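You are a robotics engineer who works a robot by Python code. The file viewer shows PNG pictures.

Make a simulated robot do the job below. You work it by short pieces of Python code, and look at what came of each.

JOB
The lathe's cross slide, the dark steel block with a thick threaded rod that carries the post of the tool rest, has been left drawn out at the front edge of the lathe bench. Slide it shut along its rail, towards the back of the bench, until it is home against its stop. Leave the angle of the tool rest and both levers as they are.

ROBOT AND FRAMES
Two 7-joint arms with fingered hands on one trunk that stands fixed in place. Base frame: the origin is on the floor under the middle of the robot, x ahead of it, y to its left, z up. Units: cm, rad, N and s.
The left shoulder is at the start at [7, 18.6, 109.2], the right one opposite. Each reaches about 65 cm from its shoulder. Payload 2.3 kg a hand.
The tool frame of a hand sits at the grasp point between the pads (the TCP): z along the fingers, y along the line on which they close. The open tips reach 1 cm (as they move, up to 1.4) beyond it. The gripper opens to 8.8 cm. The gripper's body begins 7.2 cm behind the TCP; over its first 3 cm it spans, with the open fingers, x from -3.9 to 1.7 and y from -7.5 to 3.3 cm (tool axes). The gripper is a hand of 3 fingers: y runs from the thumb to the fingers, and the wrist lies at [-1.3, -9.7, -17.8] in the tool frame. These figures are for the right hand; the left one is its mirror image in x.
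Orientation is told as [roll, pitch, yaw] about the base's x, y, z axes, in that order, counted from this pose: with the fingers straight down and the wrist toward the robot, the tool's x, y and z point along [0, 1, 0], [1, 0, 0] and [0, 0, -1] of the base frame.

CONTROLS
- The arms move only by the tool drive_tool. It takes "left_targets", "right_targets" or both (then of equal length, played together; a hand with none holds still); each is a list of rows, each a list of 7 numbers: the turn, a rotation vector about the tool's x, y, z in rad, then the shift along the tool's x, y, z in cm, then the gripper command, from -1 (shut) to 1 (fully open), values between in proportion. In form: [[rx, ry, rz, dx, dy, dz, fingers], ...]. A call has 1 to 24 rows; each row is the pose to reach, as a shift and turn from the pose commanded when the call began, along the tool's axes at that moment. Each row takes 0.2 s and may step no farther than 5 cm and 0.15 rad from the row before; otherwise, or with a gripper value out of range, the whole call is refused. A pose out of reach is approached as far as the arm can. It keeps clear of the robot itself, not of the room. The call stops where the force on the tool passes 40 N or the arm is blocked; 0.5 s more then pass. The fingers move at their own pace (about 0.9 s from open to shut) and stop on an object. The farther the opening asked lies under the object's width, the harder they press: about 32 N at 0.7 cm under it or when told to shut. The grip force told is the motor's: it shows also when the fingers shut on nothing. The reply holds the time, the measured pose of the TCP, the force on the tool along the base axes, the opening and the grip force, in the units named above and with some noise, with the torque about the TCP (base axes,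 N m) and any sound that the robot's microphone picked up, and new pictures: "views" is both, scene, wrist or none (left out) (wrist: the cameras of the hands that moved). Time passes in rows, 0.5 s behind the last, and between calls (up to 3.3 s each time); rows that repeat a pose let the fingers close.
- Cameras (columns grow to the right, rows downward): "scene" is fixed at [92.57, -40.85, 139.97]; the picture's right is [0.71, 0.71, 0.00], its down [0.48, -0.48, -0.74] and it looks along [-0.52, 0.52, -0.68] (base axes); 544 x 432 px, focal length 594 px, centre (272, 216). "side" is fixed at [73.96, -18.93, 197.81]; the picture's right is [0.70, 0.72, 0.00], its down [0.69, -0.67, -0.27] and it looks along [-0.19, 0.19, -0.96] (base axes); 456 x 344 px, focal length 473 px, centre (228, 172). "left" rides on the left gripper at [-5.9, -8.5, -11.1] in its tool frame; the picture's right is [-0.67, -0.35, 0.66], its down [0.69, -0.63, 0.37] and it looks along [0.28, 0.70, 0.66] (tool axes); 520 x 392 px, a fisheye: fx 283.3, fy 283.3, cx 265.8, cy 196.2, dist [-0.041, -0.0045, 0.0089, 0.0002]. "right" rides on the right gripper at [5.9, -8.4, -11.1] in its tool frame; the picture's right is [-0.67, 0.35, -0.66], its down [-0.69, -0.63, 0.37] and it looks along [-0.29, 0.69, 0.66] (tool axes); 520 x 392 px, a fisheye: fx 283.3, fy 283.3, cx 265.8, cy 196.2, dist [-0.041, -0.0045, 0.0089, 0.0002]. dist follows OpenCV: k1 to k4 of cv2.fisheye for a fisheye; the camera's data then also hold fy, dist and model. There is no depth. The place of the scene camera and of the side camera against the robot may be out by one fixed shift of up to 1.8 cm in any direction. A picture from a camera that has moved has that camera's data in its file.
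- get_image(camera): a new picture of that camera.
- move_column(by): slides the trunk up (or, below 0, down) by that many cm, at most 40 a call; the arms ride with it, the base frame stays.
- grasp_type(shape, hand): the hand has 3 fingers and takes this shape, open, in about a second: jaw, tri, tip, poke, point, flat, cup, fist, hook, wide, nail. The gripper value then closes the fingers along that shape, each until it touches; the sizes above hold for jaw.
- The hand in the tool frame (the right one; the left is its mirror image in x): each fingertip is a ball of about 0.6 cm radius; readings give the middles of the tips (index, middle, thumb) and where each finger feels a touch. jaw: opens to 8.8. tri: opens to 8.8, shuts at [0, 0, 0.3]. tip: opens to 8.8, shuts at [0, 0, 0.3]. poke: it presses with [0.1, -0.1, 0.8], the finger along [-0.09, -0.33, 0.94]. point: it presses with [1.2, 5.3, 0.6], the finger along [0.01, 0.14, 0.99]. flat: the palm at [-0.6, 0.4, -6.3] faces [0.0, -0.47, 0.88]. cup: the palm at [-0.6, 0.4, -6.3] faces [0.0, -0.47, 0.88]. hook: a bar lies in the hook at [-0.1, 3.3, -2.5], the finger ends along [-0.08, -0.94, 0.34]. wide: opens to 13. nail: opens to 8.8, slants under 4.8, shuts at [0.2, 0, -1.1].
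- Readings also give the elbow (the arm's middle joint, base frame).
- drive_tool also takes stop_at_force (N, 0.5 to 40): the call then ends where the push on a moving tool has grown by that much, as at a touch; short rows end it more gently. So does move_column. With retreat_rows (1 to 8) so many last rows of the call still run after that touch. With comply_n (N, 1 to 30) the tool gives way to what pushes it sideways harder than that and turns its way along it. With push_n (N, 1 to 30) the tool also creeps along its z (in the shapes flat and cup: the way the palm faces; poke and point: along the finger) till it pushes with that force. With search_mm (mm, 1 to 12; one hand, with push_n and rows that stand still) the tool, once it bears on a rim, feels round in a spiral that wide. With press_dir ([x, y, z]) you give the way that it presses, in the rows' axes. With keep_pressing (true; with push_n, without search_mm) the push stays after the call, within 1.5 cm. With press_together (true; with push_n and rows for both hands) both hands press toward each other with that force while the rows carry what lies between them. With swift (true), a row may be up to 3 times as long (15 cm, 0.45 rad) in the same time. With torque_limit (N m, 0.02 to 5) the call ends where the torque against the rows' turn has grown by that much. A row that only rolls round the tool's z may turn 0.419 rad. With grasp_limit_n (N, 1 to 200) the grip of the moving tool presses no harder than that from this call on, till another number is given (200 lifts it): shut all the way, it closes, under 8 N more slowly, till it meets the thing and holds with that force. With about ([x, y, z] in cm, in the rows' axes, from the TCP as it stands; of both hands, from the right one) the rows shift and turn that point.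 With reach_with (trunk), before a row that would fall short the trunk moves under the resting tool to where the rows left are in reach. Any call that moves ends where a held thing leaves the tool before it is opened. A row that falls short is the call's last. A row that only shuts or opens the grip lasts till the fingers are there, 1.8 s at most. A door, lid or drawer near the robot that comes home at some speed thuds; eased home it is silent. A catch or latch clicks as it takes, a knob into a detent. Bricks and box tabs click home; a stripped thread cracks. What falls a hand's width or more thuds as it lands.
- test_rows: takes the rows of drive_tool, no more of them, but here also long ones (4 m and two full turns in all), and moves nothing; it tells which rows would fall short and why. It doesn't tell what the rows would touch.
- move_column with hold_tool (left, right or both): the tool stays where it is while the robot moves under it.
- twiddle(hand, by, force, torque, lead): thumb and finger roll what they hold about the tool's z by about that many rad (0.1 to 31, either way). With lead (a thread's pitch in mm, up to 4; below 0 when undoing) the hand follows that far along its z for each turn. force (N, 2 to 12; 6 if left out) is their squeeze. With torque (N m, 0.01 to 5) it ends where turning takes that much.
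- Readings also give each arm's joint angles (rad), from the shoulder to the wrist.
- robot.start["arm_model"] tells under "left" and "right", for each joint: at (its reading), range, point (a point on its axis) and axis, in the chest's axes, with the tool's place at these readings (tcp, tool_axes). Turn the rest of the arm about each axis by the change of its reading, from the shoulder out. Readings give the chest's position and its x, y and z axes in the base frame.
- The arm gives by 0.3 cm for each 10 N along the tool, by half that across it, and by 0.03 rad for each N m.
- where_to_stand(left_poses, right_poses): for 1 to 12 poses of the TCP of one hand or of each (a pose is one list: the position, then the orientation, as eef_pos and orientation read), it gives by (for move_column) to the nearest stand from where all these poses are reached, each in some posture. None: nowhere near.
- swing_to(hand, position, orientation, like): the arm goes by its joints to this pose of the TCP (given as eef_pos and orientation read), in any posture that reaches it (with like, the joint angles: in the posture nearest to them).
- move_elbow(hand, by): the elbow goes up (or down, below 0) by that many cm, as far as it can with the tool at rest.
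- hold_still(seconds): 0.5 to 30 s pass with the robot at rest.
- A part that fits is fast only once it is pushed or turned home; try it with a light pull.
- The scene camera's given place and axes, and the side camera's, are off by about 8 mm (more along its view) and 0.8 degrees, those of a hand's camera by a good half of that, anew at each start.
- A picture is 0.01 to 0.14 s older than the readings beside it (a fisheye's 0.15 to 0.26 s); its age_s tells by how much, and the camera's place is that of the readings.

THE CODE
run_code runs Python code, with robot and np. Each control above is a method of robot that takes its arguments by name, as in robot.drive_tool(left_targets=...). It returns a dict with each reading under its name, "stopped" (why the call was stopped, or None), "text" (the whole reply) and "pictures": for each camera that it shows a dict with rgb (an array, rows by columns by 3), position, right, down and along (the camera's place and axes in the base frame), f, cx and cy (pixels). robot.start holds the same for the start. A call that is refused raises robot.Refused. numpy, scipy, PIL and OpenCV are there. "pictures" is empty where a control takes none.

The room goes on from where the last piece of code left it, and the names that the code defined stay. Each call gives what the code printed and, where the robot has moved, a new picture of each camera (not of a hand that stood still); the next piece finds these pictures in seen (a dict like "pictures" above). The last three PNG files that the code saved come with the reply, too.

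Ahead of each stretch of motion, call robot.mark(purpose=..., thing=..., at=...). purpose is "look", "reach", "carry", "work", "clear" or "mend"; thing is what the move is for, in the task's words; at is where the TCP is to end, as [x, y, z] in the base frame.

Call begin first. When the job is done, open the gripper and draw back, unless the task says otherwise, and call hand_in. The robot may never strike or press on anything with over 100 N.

Request:
begin()

```text
The code runs in /workdir/runs/start0.
time: 0.0
left_eef_pos: [37.5, 18.9, 96.63]
left_orientation: [-0.002, 0.001, 0.001]
left_contact_force: [-0.4, -0.5, 0.6]
left_torque: [-0.02, -0.01, 0.01]
left_gripper_width: 8.76
left_gripper_force: 0.0
left_shape: jaw
left_fingertips: [[-0.48, 4.89, 0.26], [0.88, 5.06, 0.31], [-0.02, -4.97, 0.05]]
left_joint angles: [2.925, 0.056, -0.054, 2.356, -0.066, 0.08, -0.012]
left_elbow: [14.14, 20.02, 131.34]
right_eef_pos: [41.83, -18.03, 98.7]
right_orientation: [0.0, 0.0, 0.0]
right_contact_force: [1.3, -0.5, 0.2]
right_torque: [-0.03, 0.03, -0.01]
right_gripper_width: 8.76
right_gripper_force: 0.0
right_shape: jaw
right_fingertips: [[0.53, 4.92, 0.17], [-0.86, 5.02, 0.34], [-0.02, -4.97, 0.09]]
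right_joint angles: [2.852, -0.106, -0.105, 2.112, 1.004, -0.176, -0.972]
right_elbow: [15.91, -16.49, 130.18]
trunk travel left (down, up): [-65.0, 19.0]
chest position: [0.43, -0.03, 109.16]
chest axes: [[1.0, -0.0002, -0.0038], [0.0002, 1.0, -0.0002], [0.0038, 0.0002, 1.0]]
at 0 s; pictures: scene, right, left, side
```

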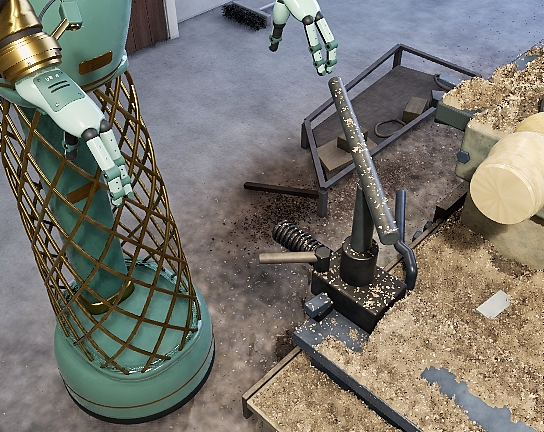

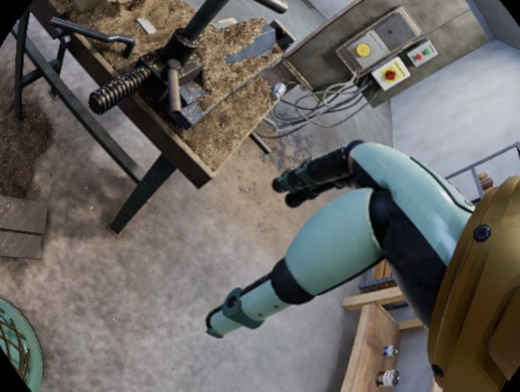

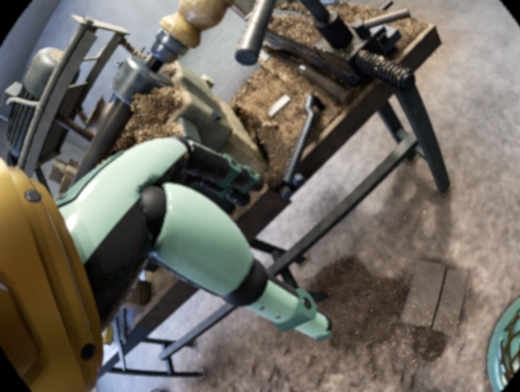

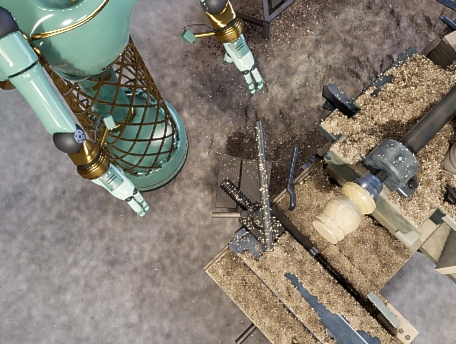

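```python
from PIL import Image
import os
print(os.getcwd())
print(robot.start.keys())
P = robot.start['pictures']
for k,v in P.items():
    print(k, {a:(b if a!='rgb' else b.shape) for a,b in v.items()})
def crop(p, box, s, name):
    im = Image.fromarray(p['rgb']).crop(box)
    im = im.resize((im.width*s, im.height*s), Image.LANCZOS)
    im.save(name)
crop(P['scene'], (230,160,460,380), 4, 'a.png')
crop(P['side'], (190,110,400,344), 4, 'b.png')
crop(P['right'], (40,0,300,200), 4, 'c.png')
```

```text
/workdir/runs/start0
dict_keys(['stopped', 'text', 'time', 'left_eef_pos', 'left_orientation', 'left_contact_force', 'left_torque', 'left_gripper_width', 'left_gripper_force', 'left_shape', 'left_fingertips', 'left_joint angles', 'left_elbow', 'right_eef_pos', 'right_orientation', 'right_contact_force', 'right_torque', 'right_gripper_width', 'right_gripper_force', 'right_shape', 'right_fingertips', 'right_joint angles', 'right_elbow', 'trunk travel left (down, up)', 'chest position', 'chest axes', 'pictures', 'arm_model'])
scene {'position': array([ 92.57, -40.85, 139.97]), 'right': array([0.7092, 0.7051, 0.    ]), 'down': array([ 0.4767, -0.4795, -0.7368]), 'along': array([-0.5195,  0.5225, -0.6761]), 'f': 593.5, 'cx': 272.0, 'cy': 216.0, 'age_s': 0.091, 'rgb': (432, 544, 3)}
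right {'position': array([ 33.36, -12.12, 109.82]), 'right': array([ 0.3511, -0.6692,  0.6549]), 'down': array([-0.6289, -0.6867, -0.3645]), 'along': array([ 0.6938, -0.2839, -0.6619]), 'f': 283.3, 'cx': 265.8, 'cy': 196.2, 'fy': 283.3, 'dist': array([-0.041 , -0.0045,  0.0089,  0.0002]), 'model': 'fisheye', 'age_s': 0.169, 'rgb': (392, 520, 3)}
left {'position': array([ 29.07,  13.  , 107.69]), 'right': array([-0.3499, -0.6697, -0.6551]), 'down': array([-0.63  ,  0.6857, -0.3645]), 'along': array([ 0.6934,  0.2851, -0.6618]), 'f': 283.3, 'cx': 265.8, 'cy': 196.2, 'fy': 283.3, 'dist': array([-0.041 , -0.0045,  0.0089,  0.0002]), 'model': 'fisheye', 'age_s': 0.204, 'rgb': (392, 520, 3)}
side {'position': array([ 73.96, -18.93, 197.81]), 'right': array([0.6954, 0.7186, 0.    ]), 'down': array([ 0.6924, -0.6701, -0.2674]), 'along': array([-0.1921,  0.1859, -0.9636]), 'f': 472.6, 'cx': 228.0, 'cy': 172.0, 'age_s': 0.073, 'rgb': (344, 456, 3)}
at 0 s; pictures: a.png, b.png, c.png
```

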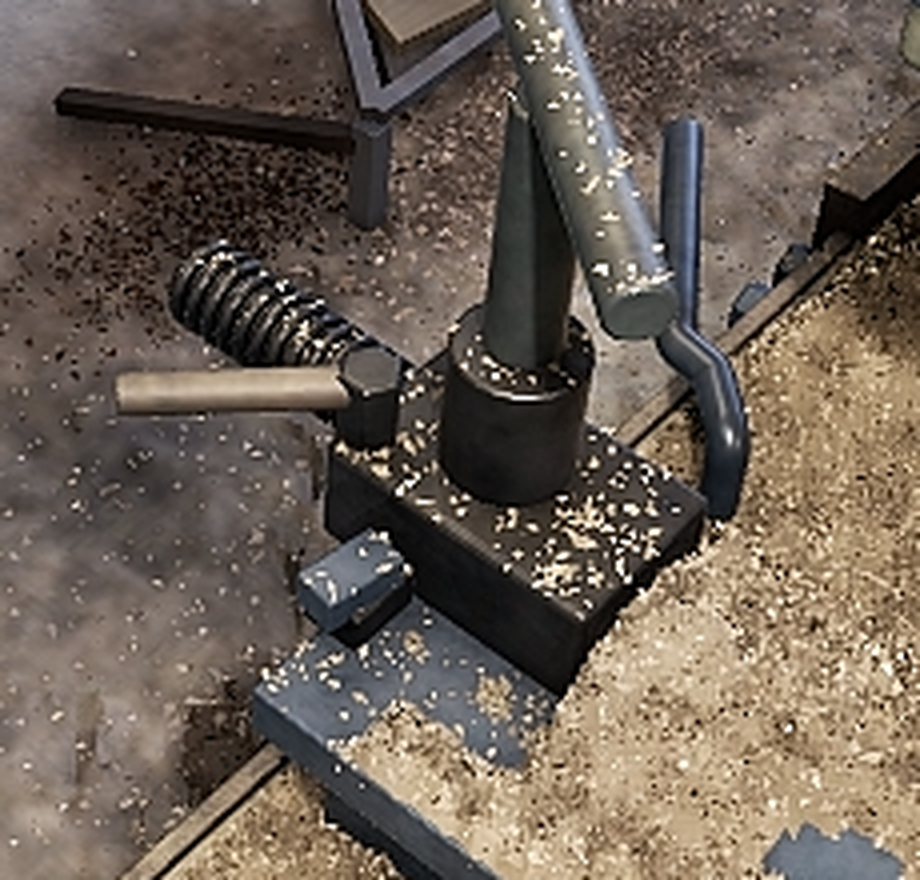

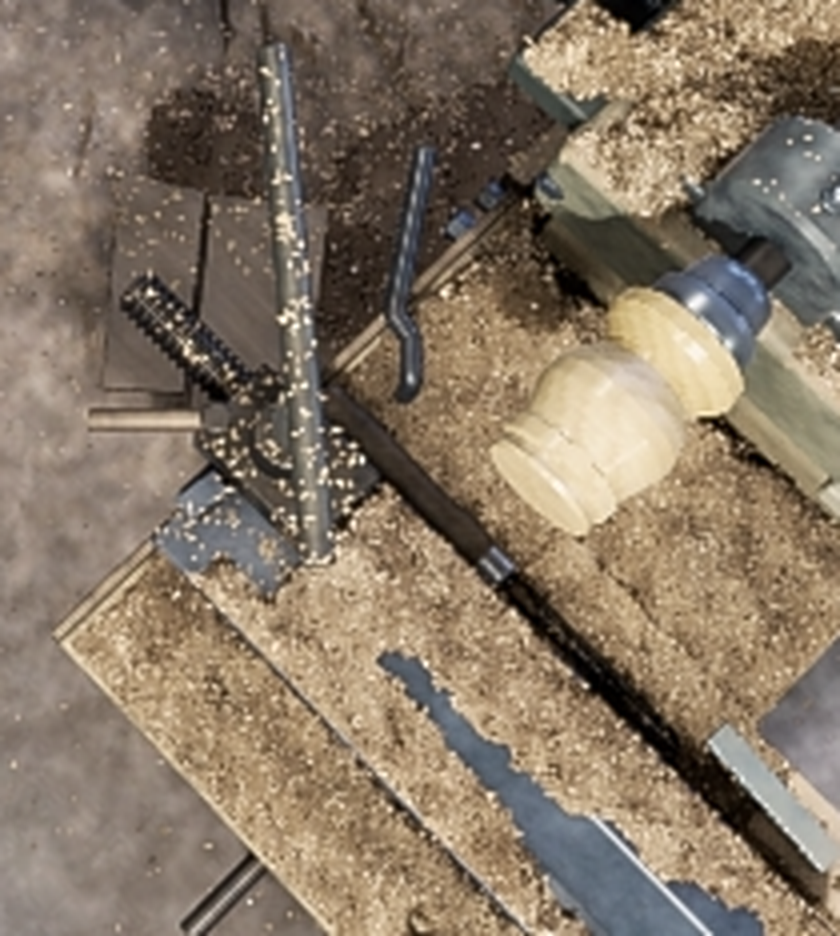

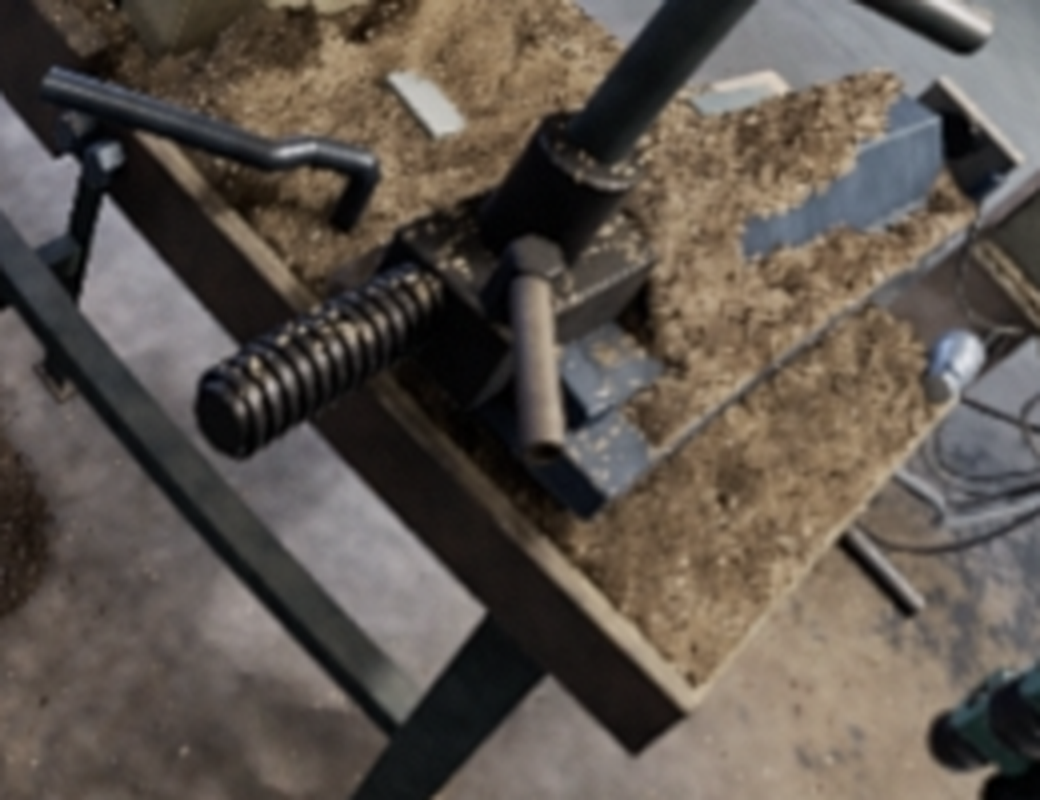

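```python
import cv2
imgs={}
for cam in ['scene','side','left','right']:
    L=[]
    for i in range(4):
        r=robot.get_image(camera=cam)
        L.append(r['pictures'][cam]['rgb'].astype(float))
    p=dict(r['pictures'][cam]); p['rgb']=np.clip(np.mean(L,0),0,255).astype(np.uint8); imgs[cam]=p
    print(cam,p['position'],p['along'])
def crop(p, box, s, name, gamma=1.0, grid=0):
    a=p['rgb'].astype(float)/255
    a=(a**gamma*255).astype(np.uint8)
    im = Image.fromarray(a).crop(box)
    im = im.resize((im.width*s, im.height*s), Image.BICUBIC)
    if grid:
        from PIL import ImageDraw
        d=ImageDraw.Draw(im)
        for x in range((box[0]//grid+1)*grid, box[2], grid):
            d.line([((x-box[0]+.5)*s,0),((x-box[0]+.5)*s,8)],fill=(255,255,0)); d.text(((x-box[0]+.5)*s+2,8),str(x),fill=(255,255,0))
        for y in range((box[1]//grid+1)*grid, box[3], grid):
            d.line([(0,(y-box[1]+.5)*s),(8,(y-box[1]+.5)*s)],fill=(255,255,0)); d.text((10,(y-box[1]+.5)*s-5),str(y),fill=(255,255,0))
    im.save(name)
crop(imgs['left'], (230,0,460,200), 5, 'a.png',0.7,20)
crop(imgs['scene'], (250,190,430,370), 6, 'b.png',0.6,20)
crop(imgs['right'], (70,0,250,160), 6, 'c.png',0.6,20)
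```

```text
scene [ 92.57 -40.85 139.97] [-0.5195  0.5225 -0.6761]
side [ 73.96 -18.93 197.81] [-0.1921  0.1859 -0.9636]
left [ 29.07  13.   107.69] [ 0.6934  0.2851 -0.6618]
right [ 33.36 -12.12 109.82] [ 0.6938 -0.2839 -0.6619]
at 0 s; pictures: a.png, b.png, c.png
```

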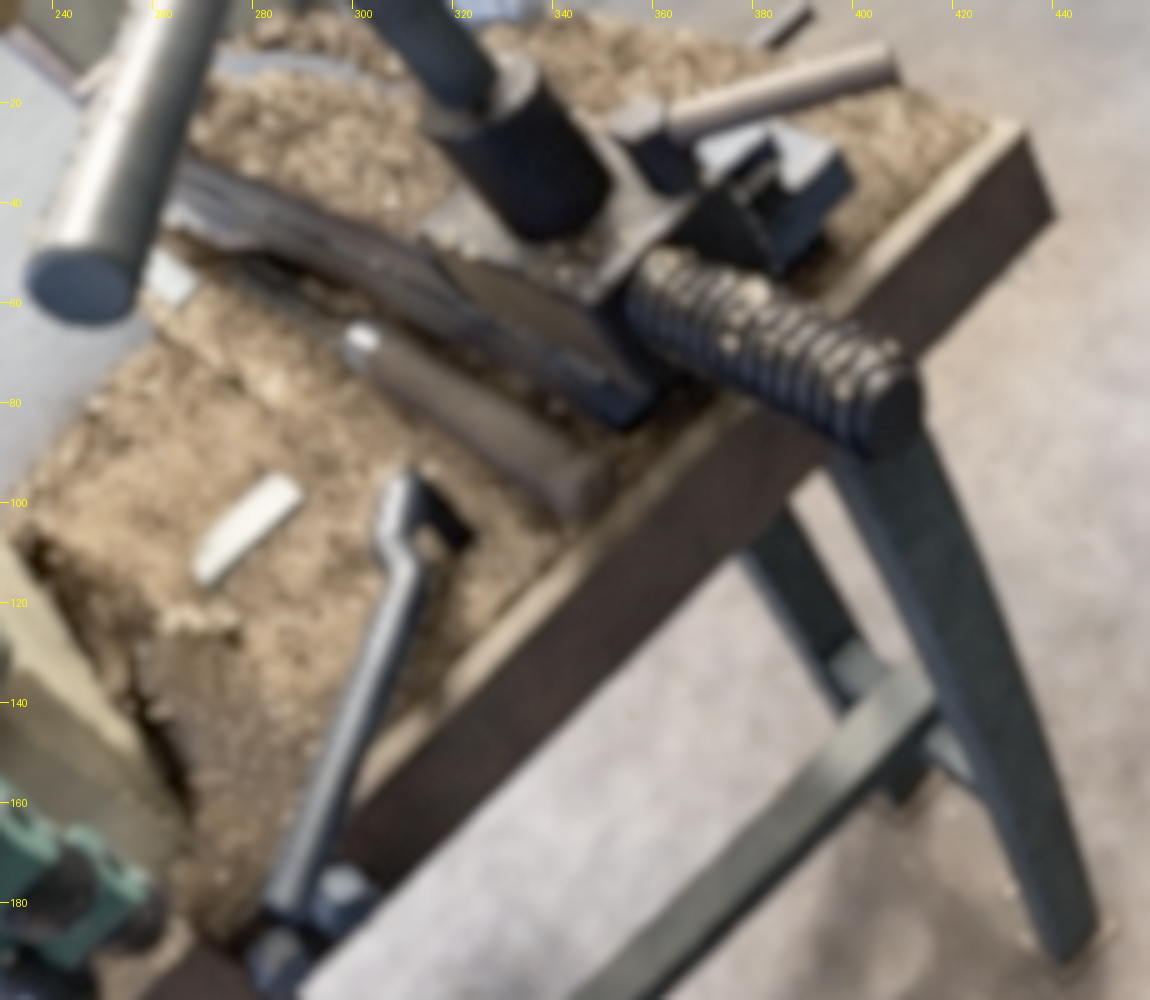

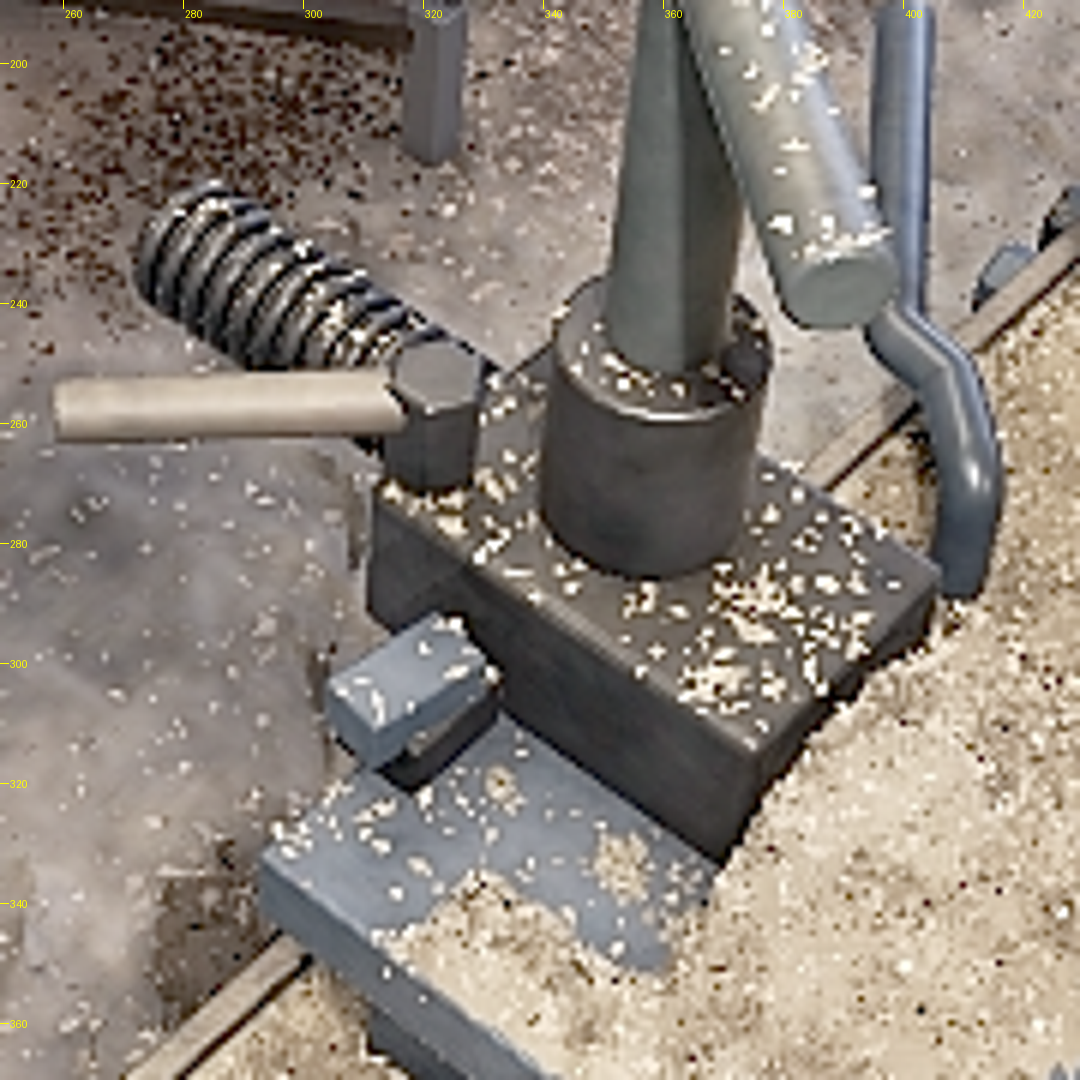

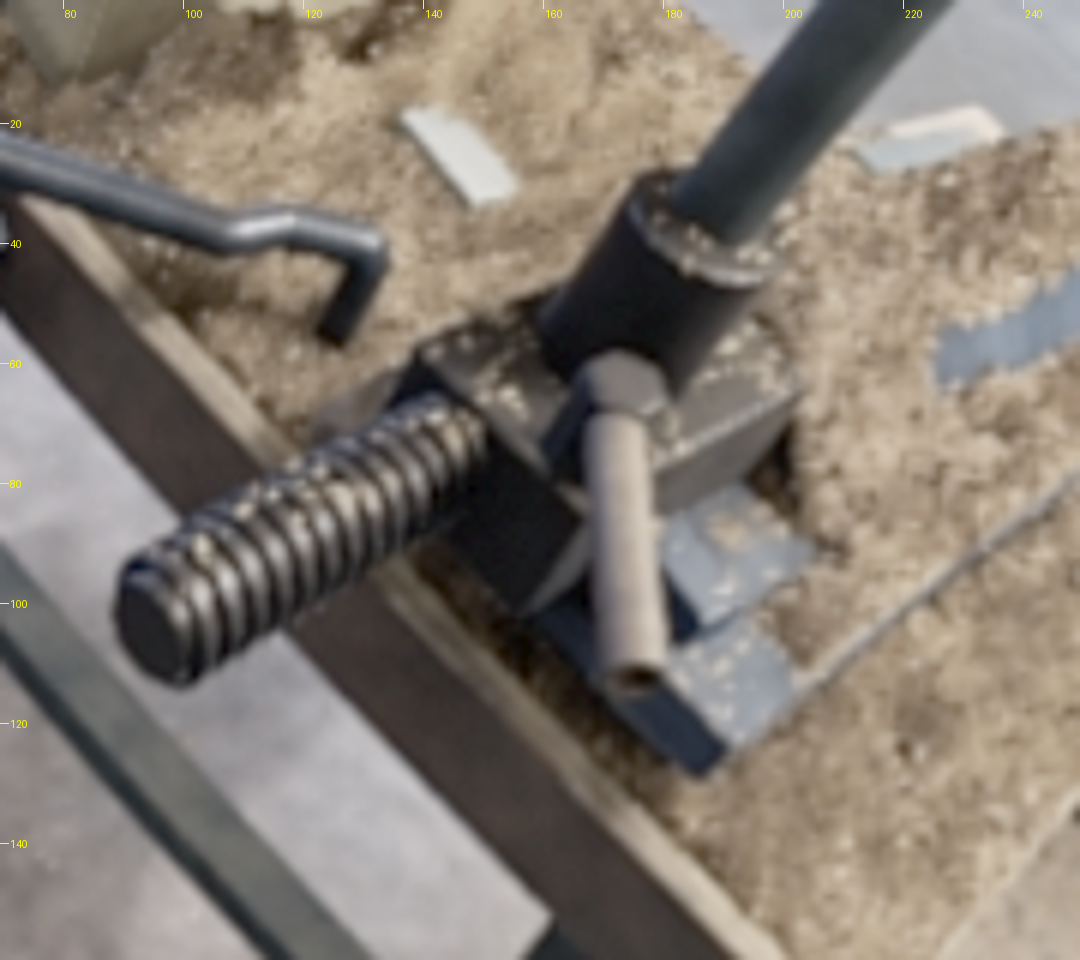

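```python
def ray(p,u,v):
    if p.get('model')=='fisheye':
        K=np.array([[p['f'],0,p['cx']],[0,p['fy'],p['cy']],[0,0,1.]])
        x,y=cv2.fisheye.undistortPoints(np.array([[[u,v]]],float),K,np.array(p['dist'],float))[0,0]
    else:
        x,y=(u-p['cx'])/p['f'],(v-p['cy'])/p['f']
    d=x*np.array(p['right'])+y*np.array(p['down'])+np.array(p['along'])
    return np.array(p['position'],float),d/np.linalg.norm(d)
def proj(p,X):
    X=np.array(X,float)-p['position']
    c=np.array([X@p['right'],X@p['down'],X@p['along']])
    if p.get('model')=='fisheye':
        r=np.hypot(c[0],c[1]); th=np.arctan2(r,c[2]); k=p['dist']
        td=th*(1+k[0]*th**2+k[1]*th**4+k[2]*th**6+k[3]*th**8)
        return np.array([p['cx']+p['f']*td*c[0]/r,p['cy']+p['fy']*td*c[1]/r])
    return np.array([p['cx']+p['f']*c[0]/c[2],p['cy']+p['f']*c[1]/c[2]])
def tri(obs,I=None):
    I=I or imgs
    A=np.zeros((3,3));b=np.zeros(3);R=[]
    for c,(u,v) in obs.items():
        o,d=ray(I[c],u,v);M=np.eye(3)-np.outer(d,d);A+=M;b+=M@o;R.append((o,d))
    X=np.linalg.solve(A,b)
    return X.round(2),[round(float(np.linalg.norm(np.cross(X-o,d))),2) for o,d in R]
def atz(p,u,v,z):
    o,d=ray(p,u,v);return o+d*(z-o[2])/d[2]
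Lc=lambda x,y:(230+x/5-.5,y/5-.5)
Sc=lambda x,y:(250+x/6-.5,190+y/6-.5)
Rc=lambda x,y:(70+x/6-.5,y/6-.5)
Dc=lambda x,y:(190+x/4-.5,110+y/4-.5)
F={
'rodend':dict(left=Lc(893,415),right=Rc(152,630)),
'rodend4':dict(left=Lc(893,415),right=Rc(152,630),scene=Sc(175,240),side=Dc(135,288)),
'levend':dict(left=Lc(893,65),right=Rc(636,676)),
'levend4':dict(left=Lc(893,65),right=Rc(636,676),scene=Sc(55,410),side=Dc(90,420)),
'hextop':dict(left=Lc(638,118),right=Rc(622,380)),
'hextop4':dict(left=Lc(638,118),right=Rc(622,380),scene=Sc(433,372),side=Dc(215,415)),
'blkFL':dict(left=Lc(590,300),right=Rc(418,354)),
'blkFR':dict(left=Lc(715,185),right=Rc(590,505),scene=Sc(378,490)),
'blkBR':dict(right=Rc(800,388),scene=Sc(755,748)),
'blkBL':dict(left=Lc(420,230),scene=Sc(937,572)),
'railFRtop':dict(left=Lc(835,148),right=Rc(728,750),scene=Sc(262,855)),
'benchFR':dict(left=Lc(1020,125),right=(40+692/4,708/4)),
'benchFR3':dict(left=Lc(1020,125),right=(40+692/4,708/4),side=Dc(58,637)),
'restL':dict(left=Lc(82,288),scene=(334,79),side=Dc(275,45)),
'restR':dict(scene=Sc(840,290),side=Dc(318,560),right=(40+985/4,35/4)),
'lev2end':dict(left=Lc(290,905),right=(40+48/4,85/4),side=Dc(425,150),scene=Sc(905,8)),
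'lev2base':dict(left=Lc(462,540),right=Rc(333,335)),
}
for k,o in F.items(): print(k,*tri(o))
crop(imgs['side'], (190,110,456,344), 4, 'a.png',0.7,20)
crop(imgs['scene'], (230,40,544,432), 3, 'b.png',0.8,20)
crop(imgs['right'], (120,0,320,160), 5, 'c.png',0.7,20)
```

```text
rodend [51.2   0.61 83.25] [0.24, 0.24]
rodend4 [51.65  0.85 83.13] [0.63, 0.08, 0.75, 0.45]
levend [55.55 -7.37 87.38] [0.26, 0.26]
levend4 [56.28 -7.31 87.09] [0.68, 0.1, 0.68, 0.54]
hextop [60.33 -2.01 88.28] [0.23, 0.23]
hextop4 [61.41 -1.85 87.87] [0.76, 0.23, 0.81, 0.48]
blkFL [60.07  2.58 85.15] [0.12, 0.12]
blkFR [60.84 -2.68 84.9 ] [0.65, 0.24, 0.68]
blkBR [70.65 -2.23 84.75] [0.45, 0.45]
blkBL [70.38  3.22 85.09] [0.9, 0.9]
railFRtop [63.21 -8.68 80.67] [0.64, 0.1, 0.73]
benchFR [ 62.18 -16.95  76.58] [0.37, 0.37]
benchFR3 [ 63.38 -17.49  75.47] [0.65, 0.46, 0.29]
restL [ 50.21  12.83 100.34] [0.96, 1.0, 0.51]
restR [ 72.25  -5.3  100.29] [0.62, 0.24, 0.43]
lev2end [57.52 21.35 80.52] [0.83, 0.37, 0.53, 1.29]
lev2base [66.81  9.34 77.04] [0.2, 0.2]
at 0 s; pictures: a.png, b.png, c.png
```

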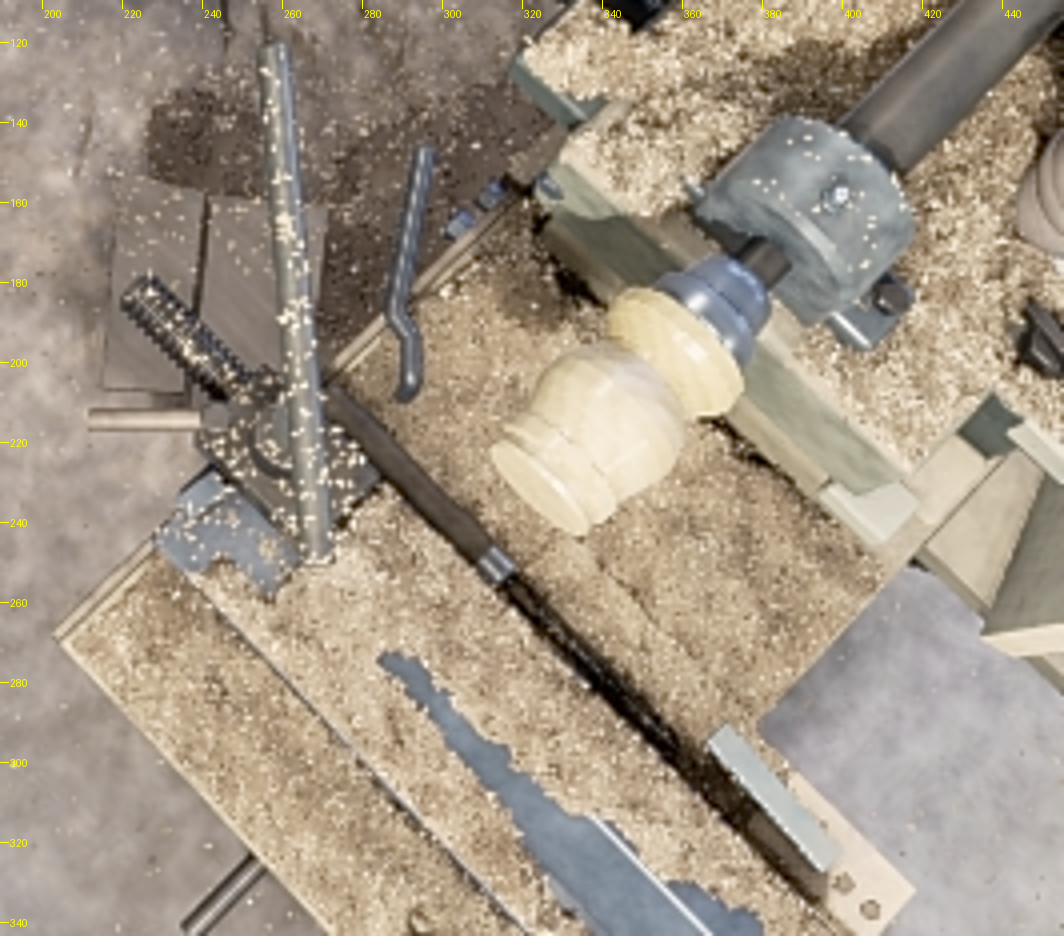

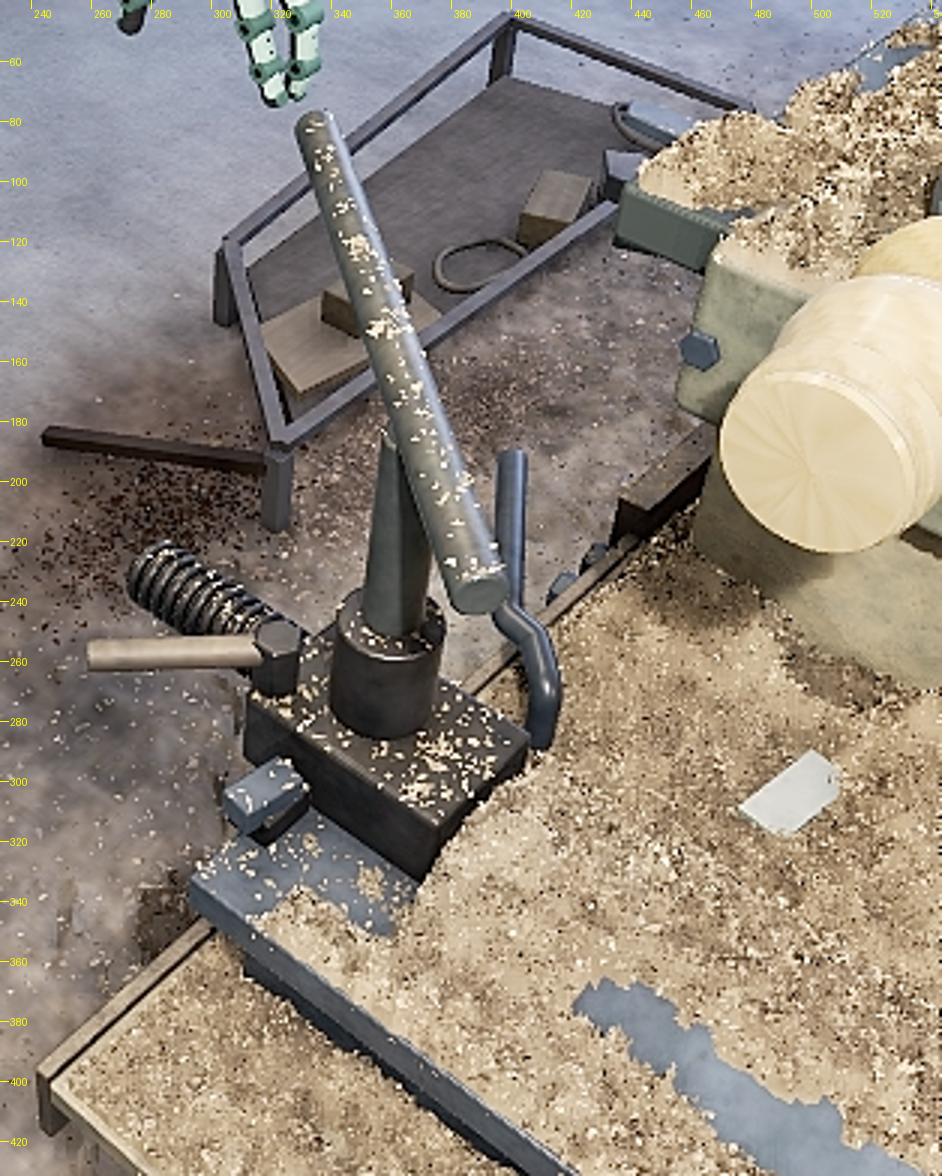

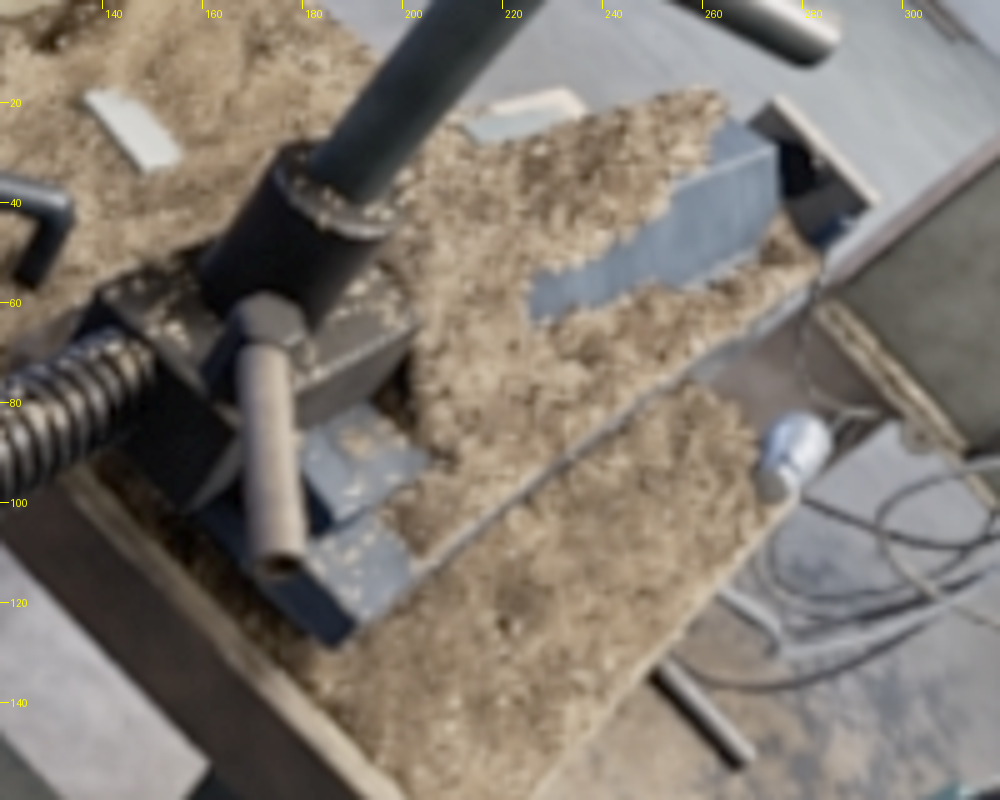

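```python
from scipy.spatial.transform import Rotation as Rot
# rail direction
a=atz(imgs['side'],*Dc(158,540),80.7); b=atz(imgs['side'],*Dc(528,934),80.7); print(a,b,np.degrees(np.arctan2(*(b-a)[[1,0]])))
a=atz(imgs['scene'],230+191/3-.5,40+880/3-.5,80.7); b=atz(imgs['scene'],230+578/3-.5,40+1174/3-.5,80.7); print(a,b,np.degrees(np.arctan2(*(b-a)[[1,0]])))
a=atz(imgs['right'],*Rc(728,750),80.7); b=atz(imgs['right'],120+805/5-.5,290/5-.5,80.7); print(a,b,np.degrees(np.arctan2(*(b-a)[[1,0]])))
a=atz(imgs['side'],*Dc(58,637),75.5); b=atz(imgs['side'],*Dc(520,205),75.5); print('front edge',a,b,np.degrees(np.arctan2(*(b-a)[[1,0]])))
print('wood end',tri(dict(side=Dc(540,487),scene=(230+808/3,40+465/3))))
R0=np.array([[0,1,0],[1,0,0],[0,0,-1.]]).T
def Rof(o): return Rot.from_euler('xyz',o).as_matrix()@R0
print(Rof([0,-1.1,0.3]).round(2))
for pitch in (-0.8,-1.0,-1.2,-1.4):
  for yaw in (0,0.3):
    out=[]
    for xe in (59,63,66):
        r=robot.where_to_stand(right_poses=[[47,0.6,83.2,0,pitch,yaw],[53,0.6,83.2,0,pitch,yaw],[xe,0.6,83.2,0,pitch,yaw]])
        out.append(r['text'])
    print(pitch,yaw,out)
print(robot.start['arm_model']['right'])
```

```text
[64.12024018 -9.06541883 80.7       ] [95.60808679 -9.47507882 80.7       ] -0.7453816917383108
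[63.67159688 -8.13410265 80.7       ] [82.03971697 -7.69871884 80.7       ] 1.357840893188797
[63.1158123  -8.77560721 80.7       ] [105.1022407   -8.81046922  80.7       ] -0.04757359901731809
front edge [ 63.67075679 -17.46163314  75.5       ] [64.51160623 24.63840742 75.5       ] 88.85580347952467
wood end (array([ 77.55,   4.68, 103.36]), [0.13, 0.13])
[[-0.3   0.43  0.85]
 [ 0.96  0.13  0.26]
 [ 0.    0.89 -0.45]]
-0.8 0 ['by: -20.0', 'by: -20.0', 'by: None']
-0.8 0.3 ['by: -20.0', 'by: -20.0', 'by: None']
-1.0 0 ['by: -20.0', 'by: -20.0', 'by: None']
-1.0 0.3 ['by: -20.0', 'by: -20.0', 'by: None']
-1.2 0 ['by: -30.0', 'by: -30.0', 'by: None']
-1.2 0.3 ['by: -30.0', 'by: -30.0', 'by: -30.0']
-1.4 0 ['by: -30.0', 'by: -30.0', 'by: None']
-1.4 0.3 ['by: -30.0', 'by: -30.0', 'by: None']
{'at': [2.85204, -0.10716, -0.10507, 2.11167, 1.00391, -0.17575, -0.97232], 'range': [[-1.15192, 2.96706], [-0.40143, 2.56563], [-2.56563, 2.56563], [0.03491, 2.51327], [-2.86234, 2.86234], [-2.00713, 2.00713], [-3.00197, 3.00197]], 'point': [[6.59, -13.24, -0.01], [6.59, -18.62, -0.01], [8.51, -17.88, 6.54], [15.21, -16.41, 21.2], [21.47, -17.3, 17.88], [31.18, -19.37, 7.51], [34.52, -19.37, 3.14]], 'axis': [[0.0, -1.0, -0.0002], [0.9595, 0.0001, -0.2819], [0.2802, 0.1068, 0.954], [0.0706, 0.9888, -0.1315], [0.6763, -0.1443, -0.7223], [-0.6564, -0.5631, -0.5021], [0.6075, 0.0002, -0.7943]], 'slides': [False, False, False, False, False, False, False], 'tcp': [40.99, -18.1, -10.21], 'tool_axes': [[0.0002, 1.0, 0.0004], [1.0, -0.0002, 0.0071], [0.0071, 0.0004, -1.0]]}
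at 0 s; pictures: scene, side
```

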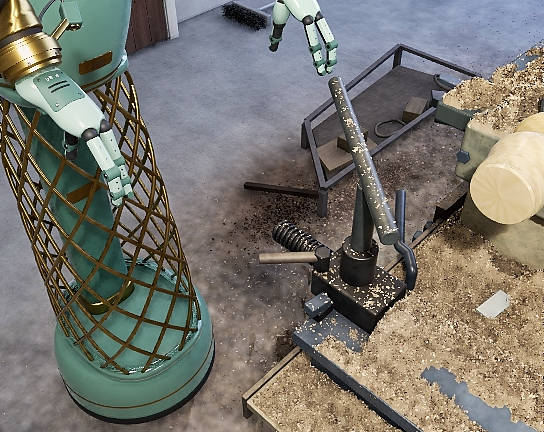

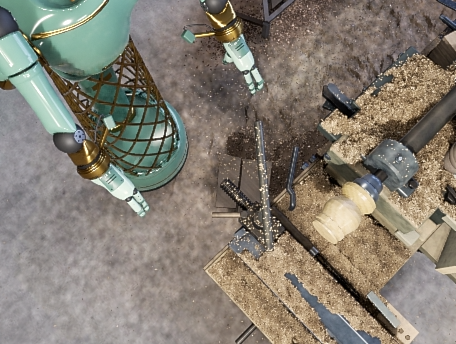

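```python
robot.mark(purpose="reach", thing="cross slide's threaded rod", at=[46.8,0.7,83.1])
r=robot.move_column(by=-24)
print(r['text'])
def rows_to(p0,o0,poses,grips):
    Ra=Rof(o0); out=[]
    for (p,Rm),g in zip(poses,grips):
        out.append(list(Rot.from_matrix(Ra.T@Rm).as_rotvec())+list(Ra.T@(np.array(p)-np.array(p0)))+[float(g)])
    return [[float(x) for x in row] for row in out]
def interp(p0,o0,p1,o1,n,smooth=True):
    Ra,Rb=Rof(o0),Rof(o1); rv=Rot.from_matrix(Ra.T@Rb).as_rotvec(); out=[]
    for i in range(1,n+1):
        t=i/n; s=0.4*t+0.6*(3*t*t-2*t**3) if smooth else t
        out.append((np.array(p0)*(1-s)+np.array(p1)*s, Ra@Rot.from_rotvec(rv*s).as_matrix()))
    return out
p0,o0=r['right_eef_pos'],r['right_orientation']
O=[0,-1.2,0.18]
pre=[46.8,0.7,83.1]
ps=interp(p0,o0,pre,O,12)
ps2=ps+[(np.array([x,0.7,83.1]),Rof(O)) for x in (49,51,53,55,57,59,61,63,64,65,66,67)]
print(robot.test_rows(right_targets=rows_to(p0,o0,ps2,[-1]*24))['text'])
```

```text
time: 3.5
left_eef_pos: [37.42, 19.05, 72.64]
left_orientation: [-0.002, 0.001, 0.001]
left_contact_force: [0.1, 0.3, 0.3]
left_torque: [0.0, 0.0, 0.01]
left_gripper_width: 8.76
left_gripper_force: 0.0
left_shape: jaw
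left_fingertips: [[-0.48, 4.89, 0.26], [0.88, 5.06, 0.31], [-0.02, -4.97, 0.05]]
left_joint angles: [2.922, 0.058, -0.056, 2.353, -0.072, 0.08, -0.007]
left_elbow: [14.3, 19.87, 107.14]
right_eef_pos: [41.71, -18.02, 74.78]
right_orientation: [0.0, 0.002, 0.0]
right_contact_force: [0.3, -0.2, 0.3]
right_torque: [-0.02, 0.0, 0.02]
right_gripper_width: 8.77
right_gripper_force: 0.0
right_shape: jaw
right_fingertips: [[0.53, 4.92, 0.17], [-0.86, 5.02, 0.34], [-0.02, -4.97, 0.09]]
right_joint angles: [2.847, -0.101, -0.103, 2.107, 0.984, -0.171, -0.955]
right_elbow: [15.95, -16.27, 106.34]
trunk travel left (down, up): [-41.0, 43.0]
chest position: [0.17, 0.04, 85.4]
chest axes: [[1.0, 0.0, -0.0038], [0.0, 1.0, -0.0001], [0.0038, 0.0001, 1.0]]
every row is in reach
right fingertips at the last pose, as now bent (base frame): [[68.7, 1.5, 87.6], [69.1, 0.1, 87.7], [65.2, 0.3, 78.4]]
at 4 s; pictures: scene, right, left, side
```

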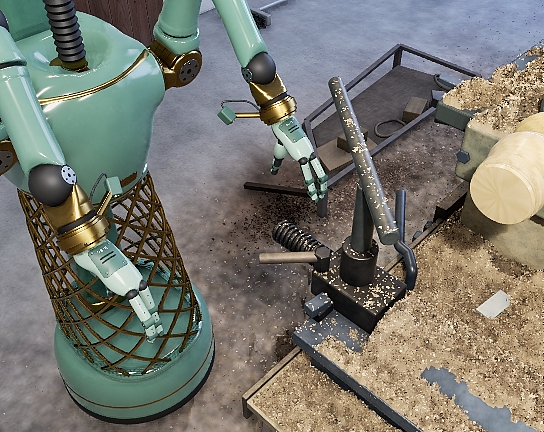

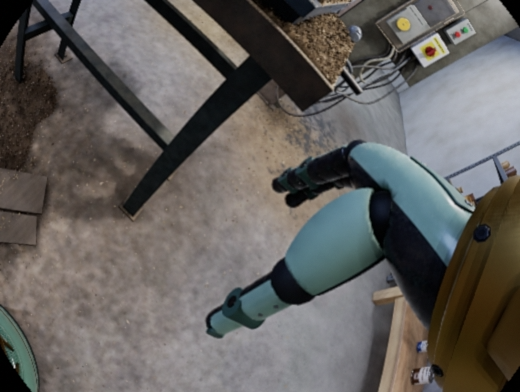

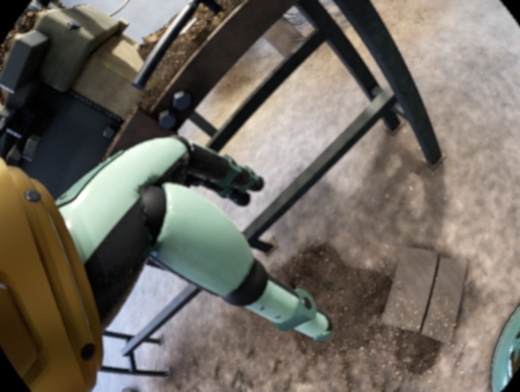

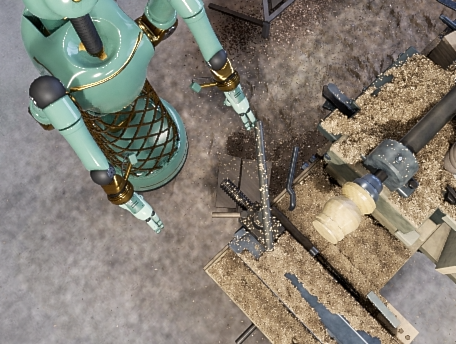

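```python
g=[max(-1,1-2*(i+1)/8) for i in range(12)]
r=robot.drive_tool(right_targets=rows_to(p0,o0,ps,g),views='both')
print(r['text'])
```

```text
time: 7.1
left_eef_pos: [37.43, 19.09, 72.59]
left_orientation: [-0.003, 0.001, 0.001]
left_contact_force: [-0.5, -0.1, -0.4]
left_torque: [0.01, 0.01, -0.02]
left_gripper_width: 8.76
left_gripper_force: 0.0
left_shape: jaw
left_fingertips: [[-0.48, 4.89, 0.26], [0.88, 5.06, 0.31], [-0.02, -4.97, 0.05]]
left_joint angles: [2.923, 0.056, -0.054, 2.353, -0.072, 0.08, -0.007]
left_elbow: [13.97, 20.0, 106.78]
right_eef_pos: [46.73, 0.68, 83.02]
right_orientation: [-0.003, -1.2, 0.179]
right_contact_force: [-0.7, 0.8, 0.0]
right_torque: [0.0, -0.02, 0.01]
right_gripper_width: 0.02
right_gripper_force: 32.0
right_shape: jaw
right_fingertips: [[0.48, -0.03, 0.19], [-0.73, 0.19, 0.28], [-0.05, 0.27, 0.11]]
right_joint angles: [2.318, -0.134, 0.642, 2.155, 0.229, 1.749, -0.433]
right_elbow: [24.68, -14.17, 99.1]
right joints allow a turn about the tool's z of: [5.585, -1.571]
trunk travel left (down, up): [-41.0, 43.0]
chest position: [0.34, 0.07, 85.22]
chest axes: [[1.0, 0.0, -0.004], [0.0, 1.0, -0.001], [0.004, 0.001, 1.0]]
at 8 s; pictures: scene, right, side
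```

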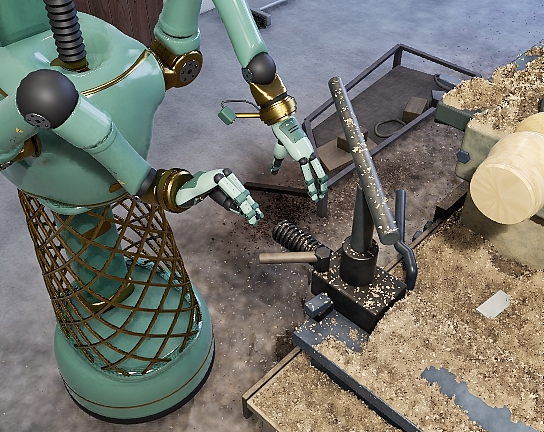

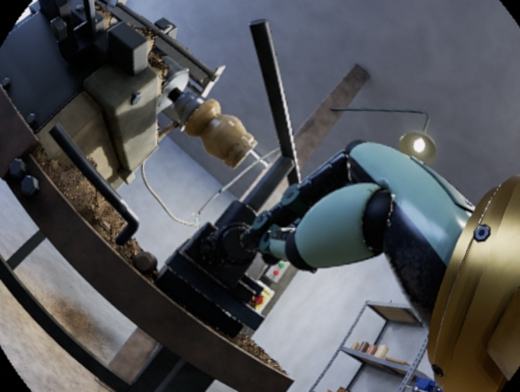

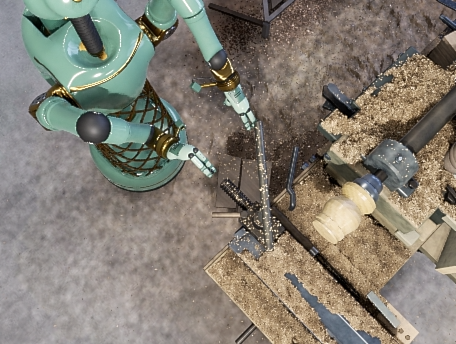

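```python
I2={}
for cam in ['scene','side','right']:
    L=[]
    for i in range(5):
        q=robot.get_image(camera=cam); L.append(q['pictures'][cam]['rgb'].astype(float))
    p=dict(q['pictures'][cam]); p['rgb']=np.clip(np.mean(L,0),0,255).astype(np.uint8); I2[cam]=p
Rm=Rof(r['right_orientation']); tips=[np.array(r['right_eef_pos'])+Rm@np.array(t) for t in r['right_fingertips']]
print(np.round(tips,2))
for cam in I2:
    print(cam,'rod',proj(I2[cam],[51.2,0.61,83.25]).round(1),'tips',[proj(I2[cam],t).round(1) for t in tips])
crop(I2['right'], (150,170,310,330), 6, 'a.png',0.45,10)
crop(I2['scene'], (220,180,330,280), 9, 'b.png',0.8,10)
crop(I2['side'], (185,140,265,220), 11, 'c.png',0.8,10)
```

```text
[[4.681e+01 1.180e+00 8.292e+01]
 [4.718e+01 2.000e-02 8.310e+01]
 [4.694e+01 6.700e-01 8.323e+01]]
scene rod [271.2 231.9] tips [array([252.2, 216.5]), array([248. , 220.8]), array([250.1, 217. ])]
side rod [220.9 179.1] tips [array([210.5, 165.9]), array([208.2, 169.8]), array([209.3, 167.2])]
right rod [239.3 249.1] tips [array([249.9, 242.4]), array([265.6, 253.7]), array([259.7, 244.2])]
at 11 s; pictures: a.png, b.png, c.png
```

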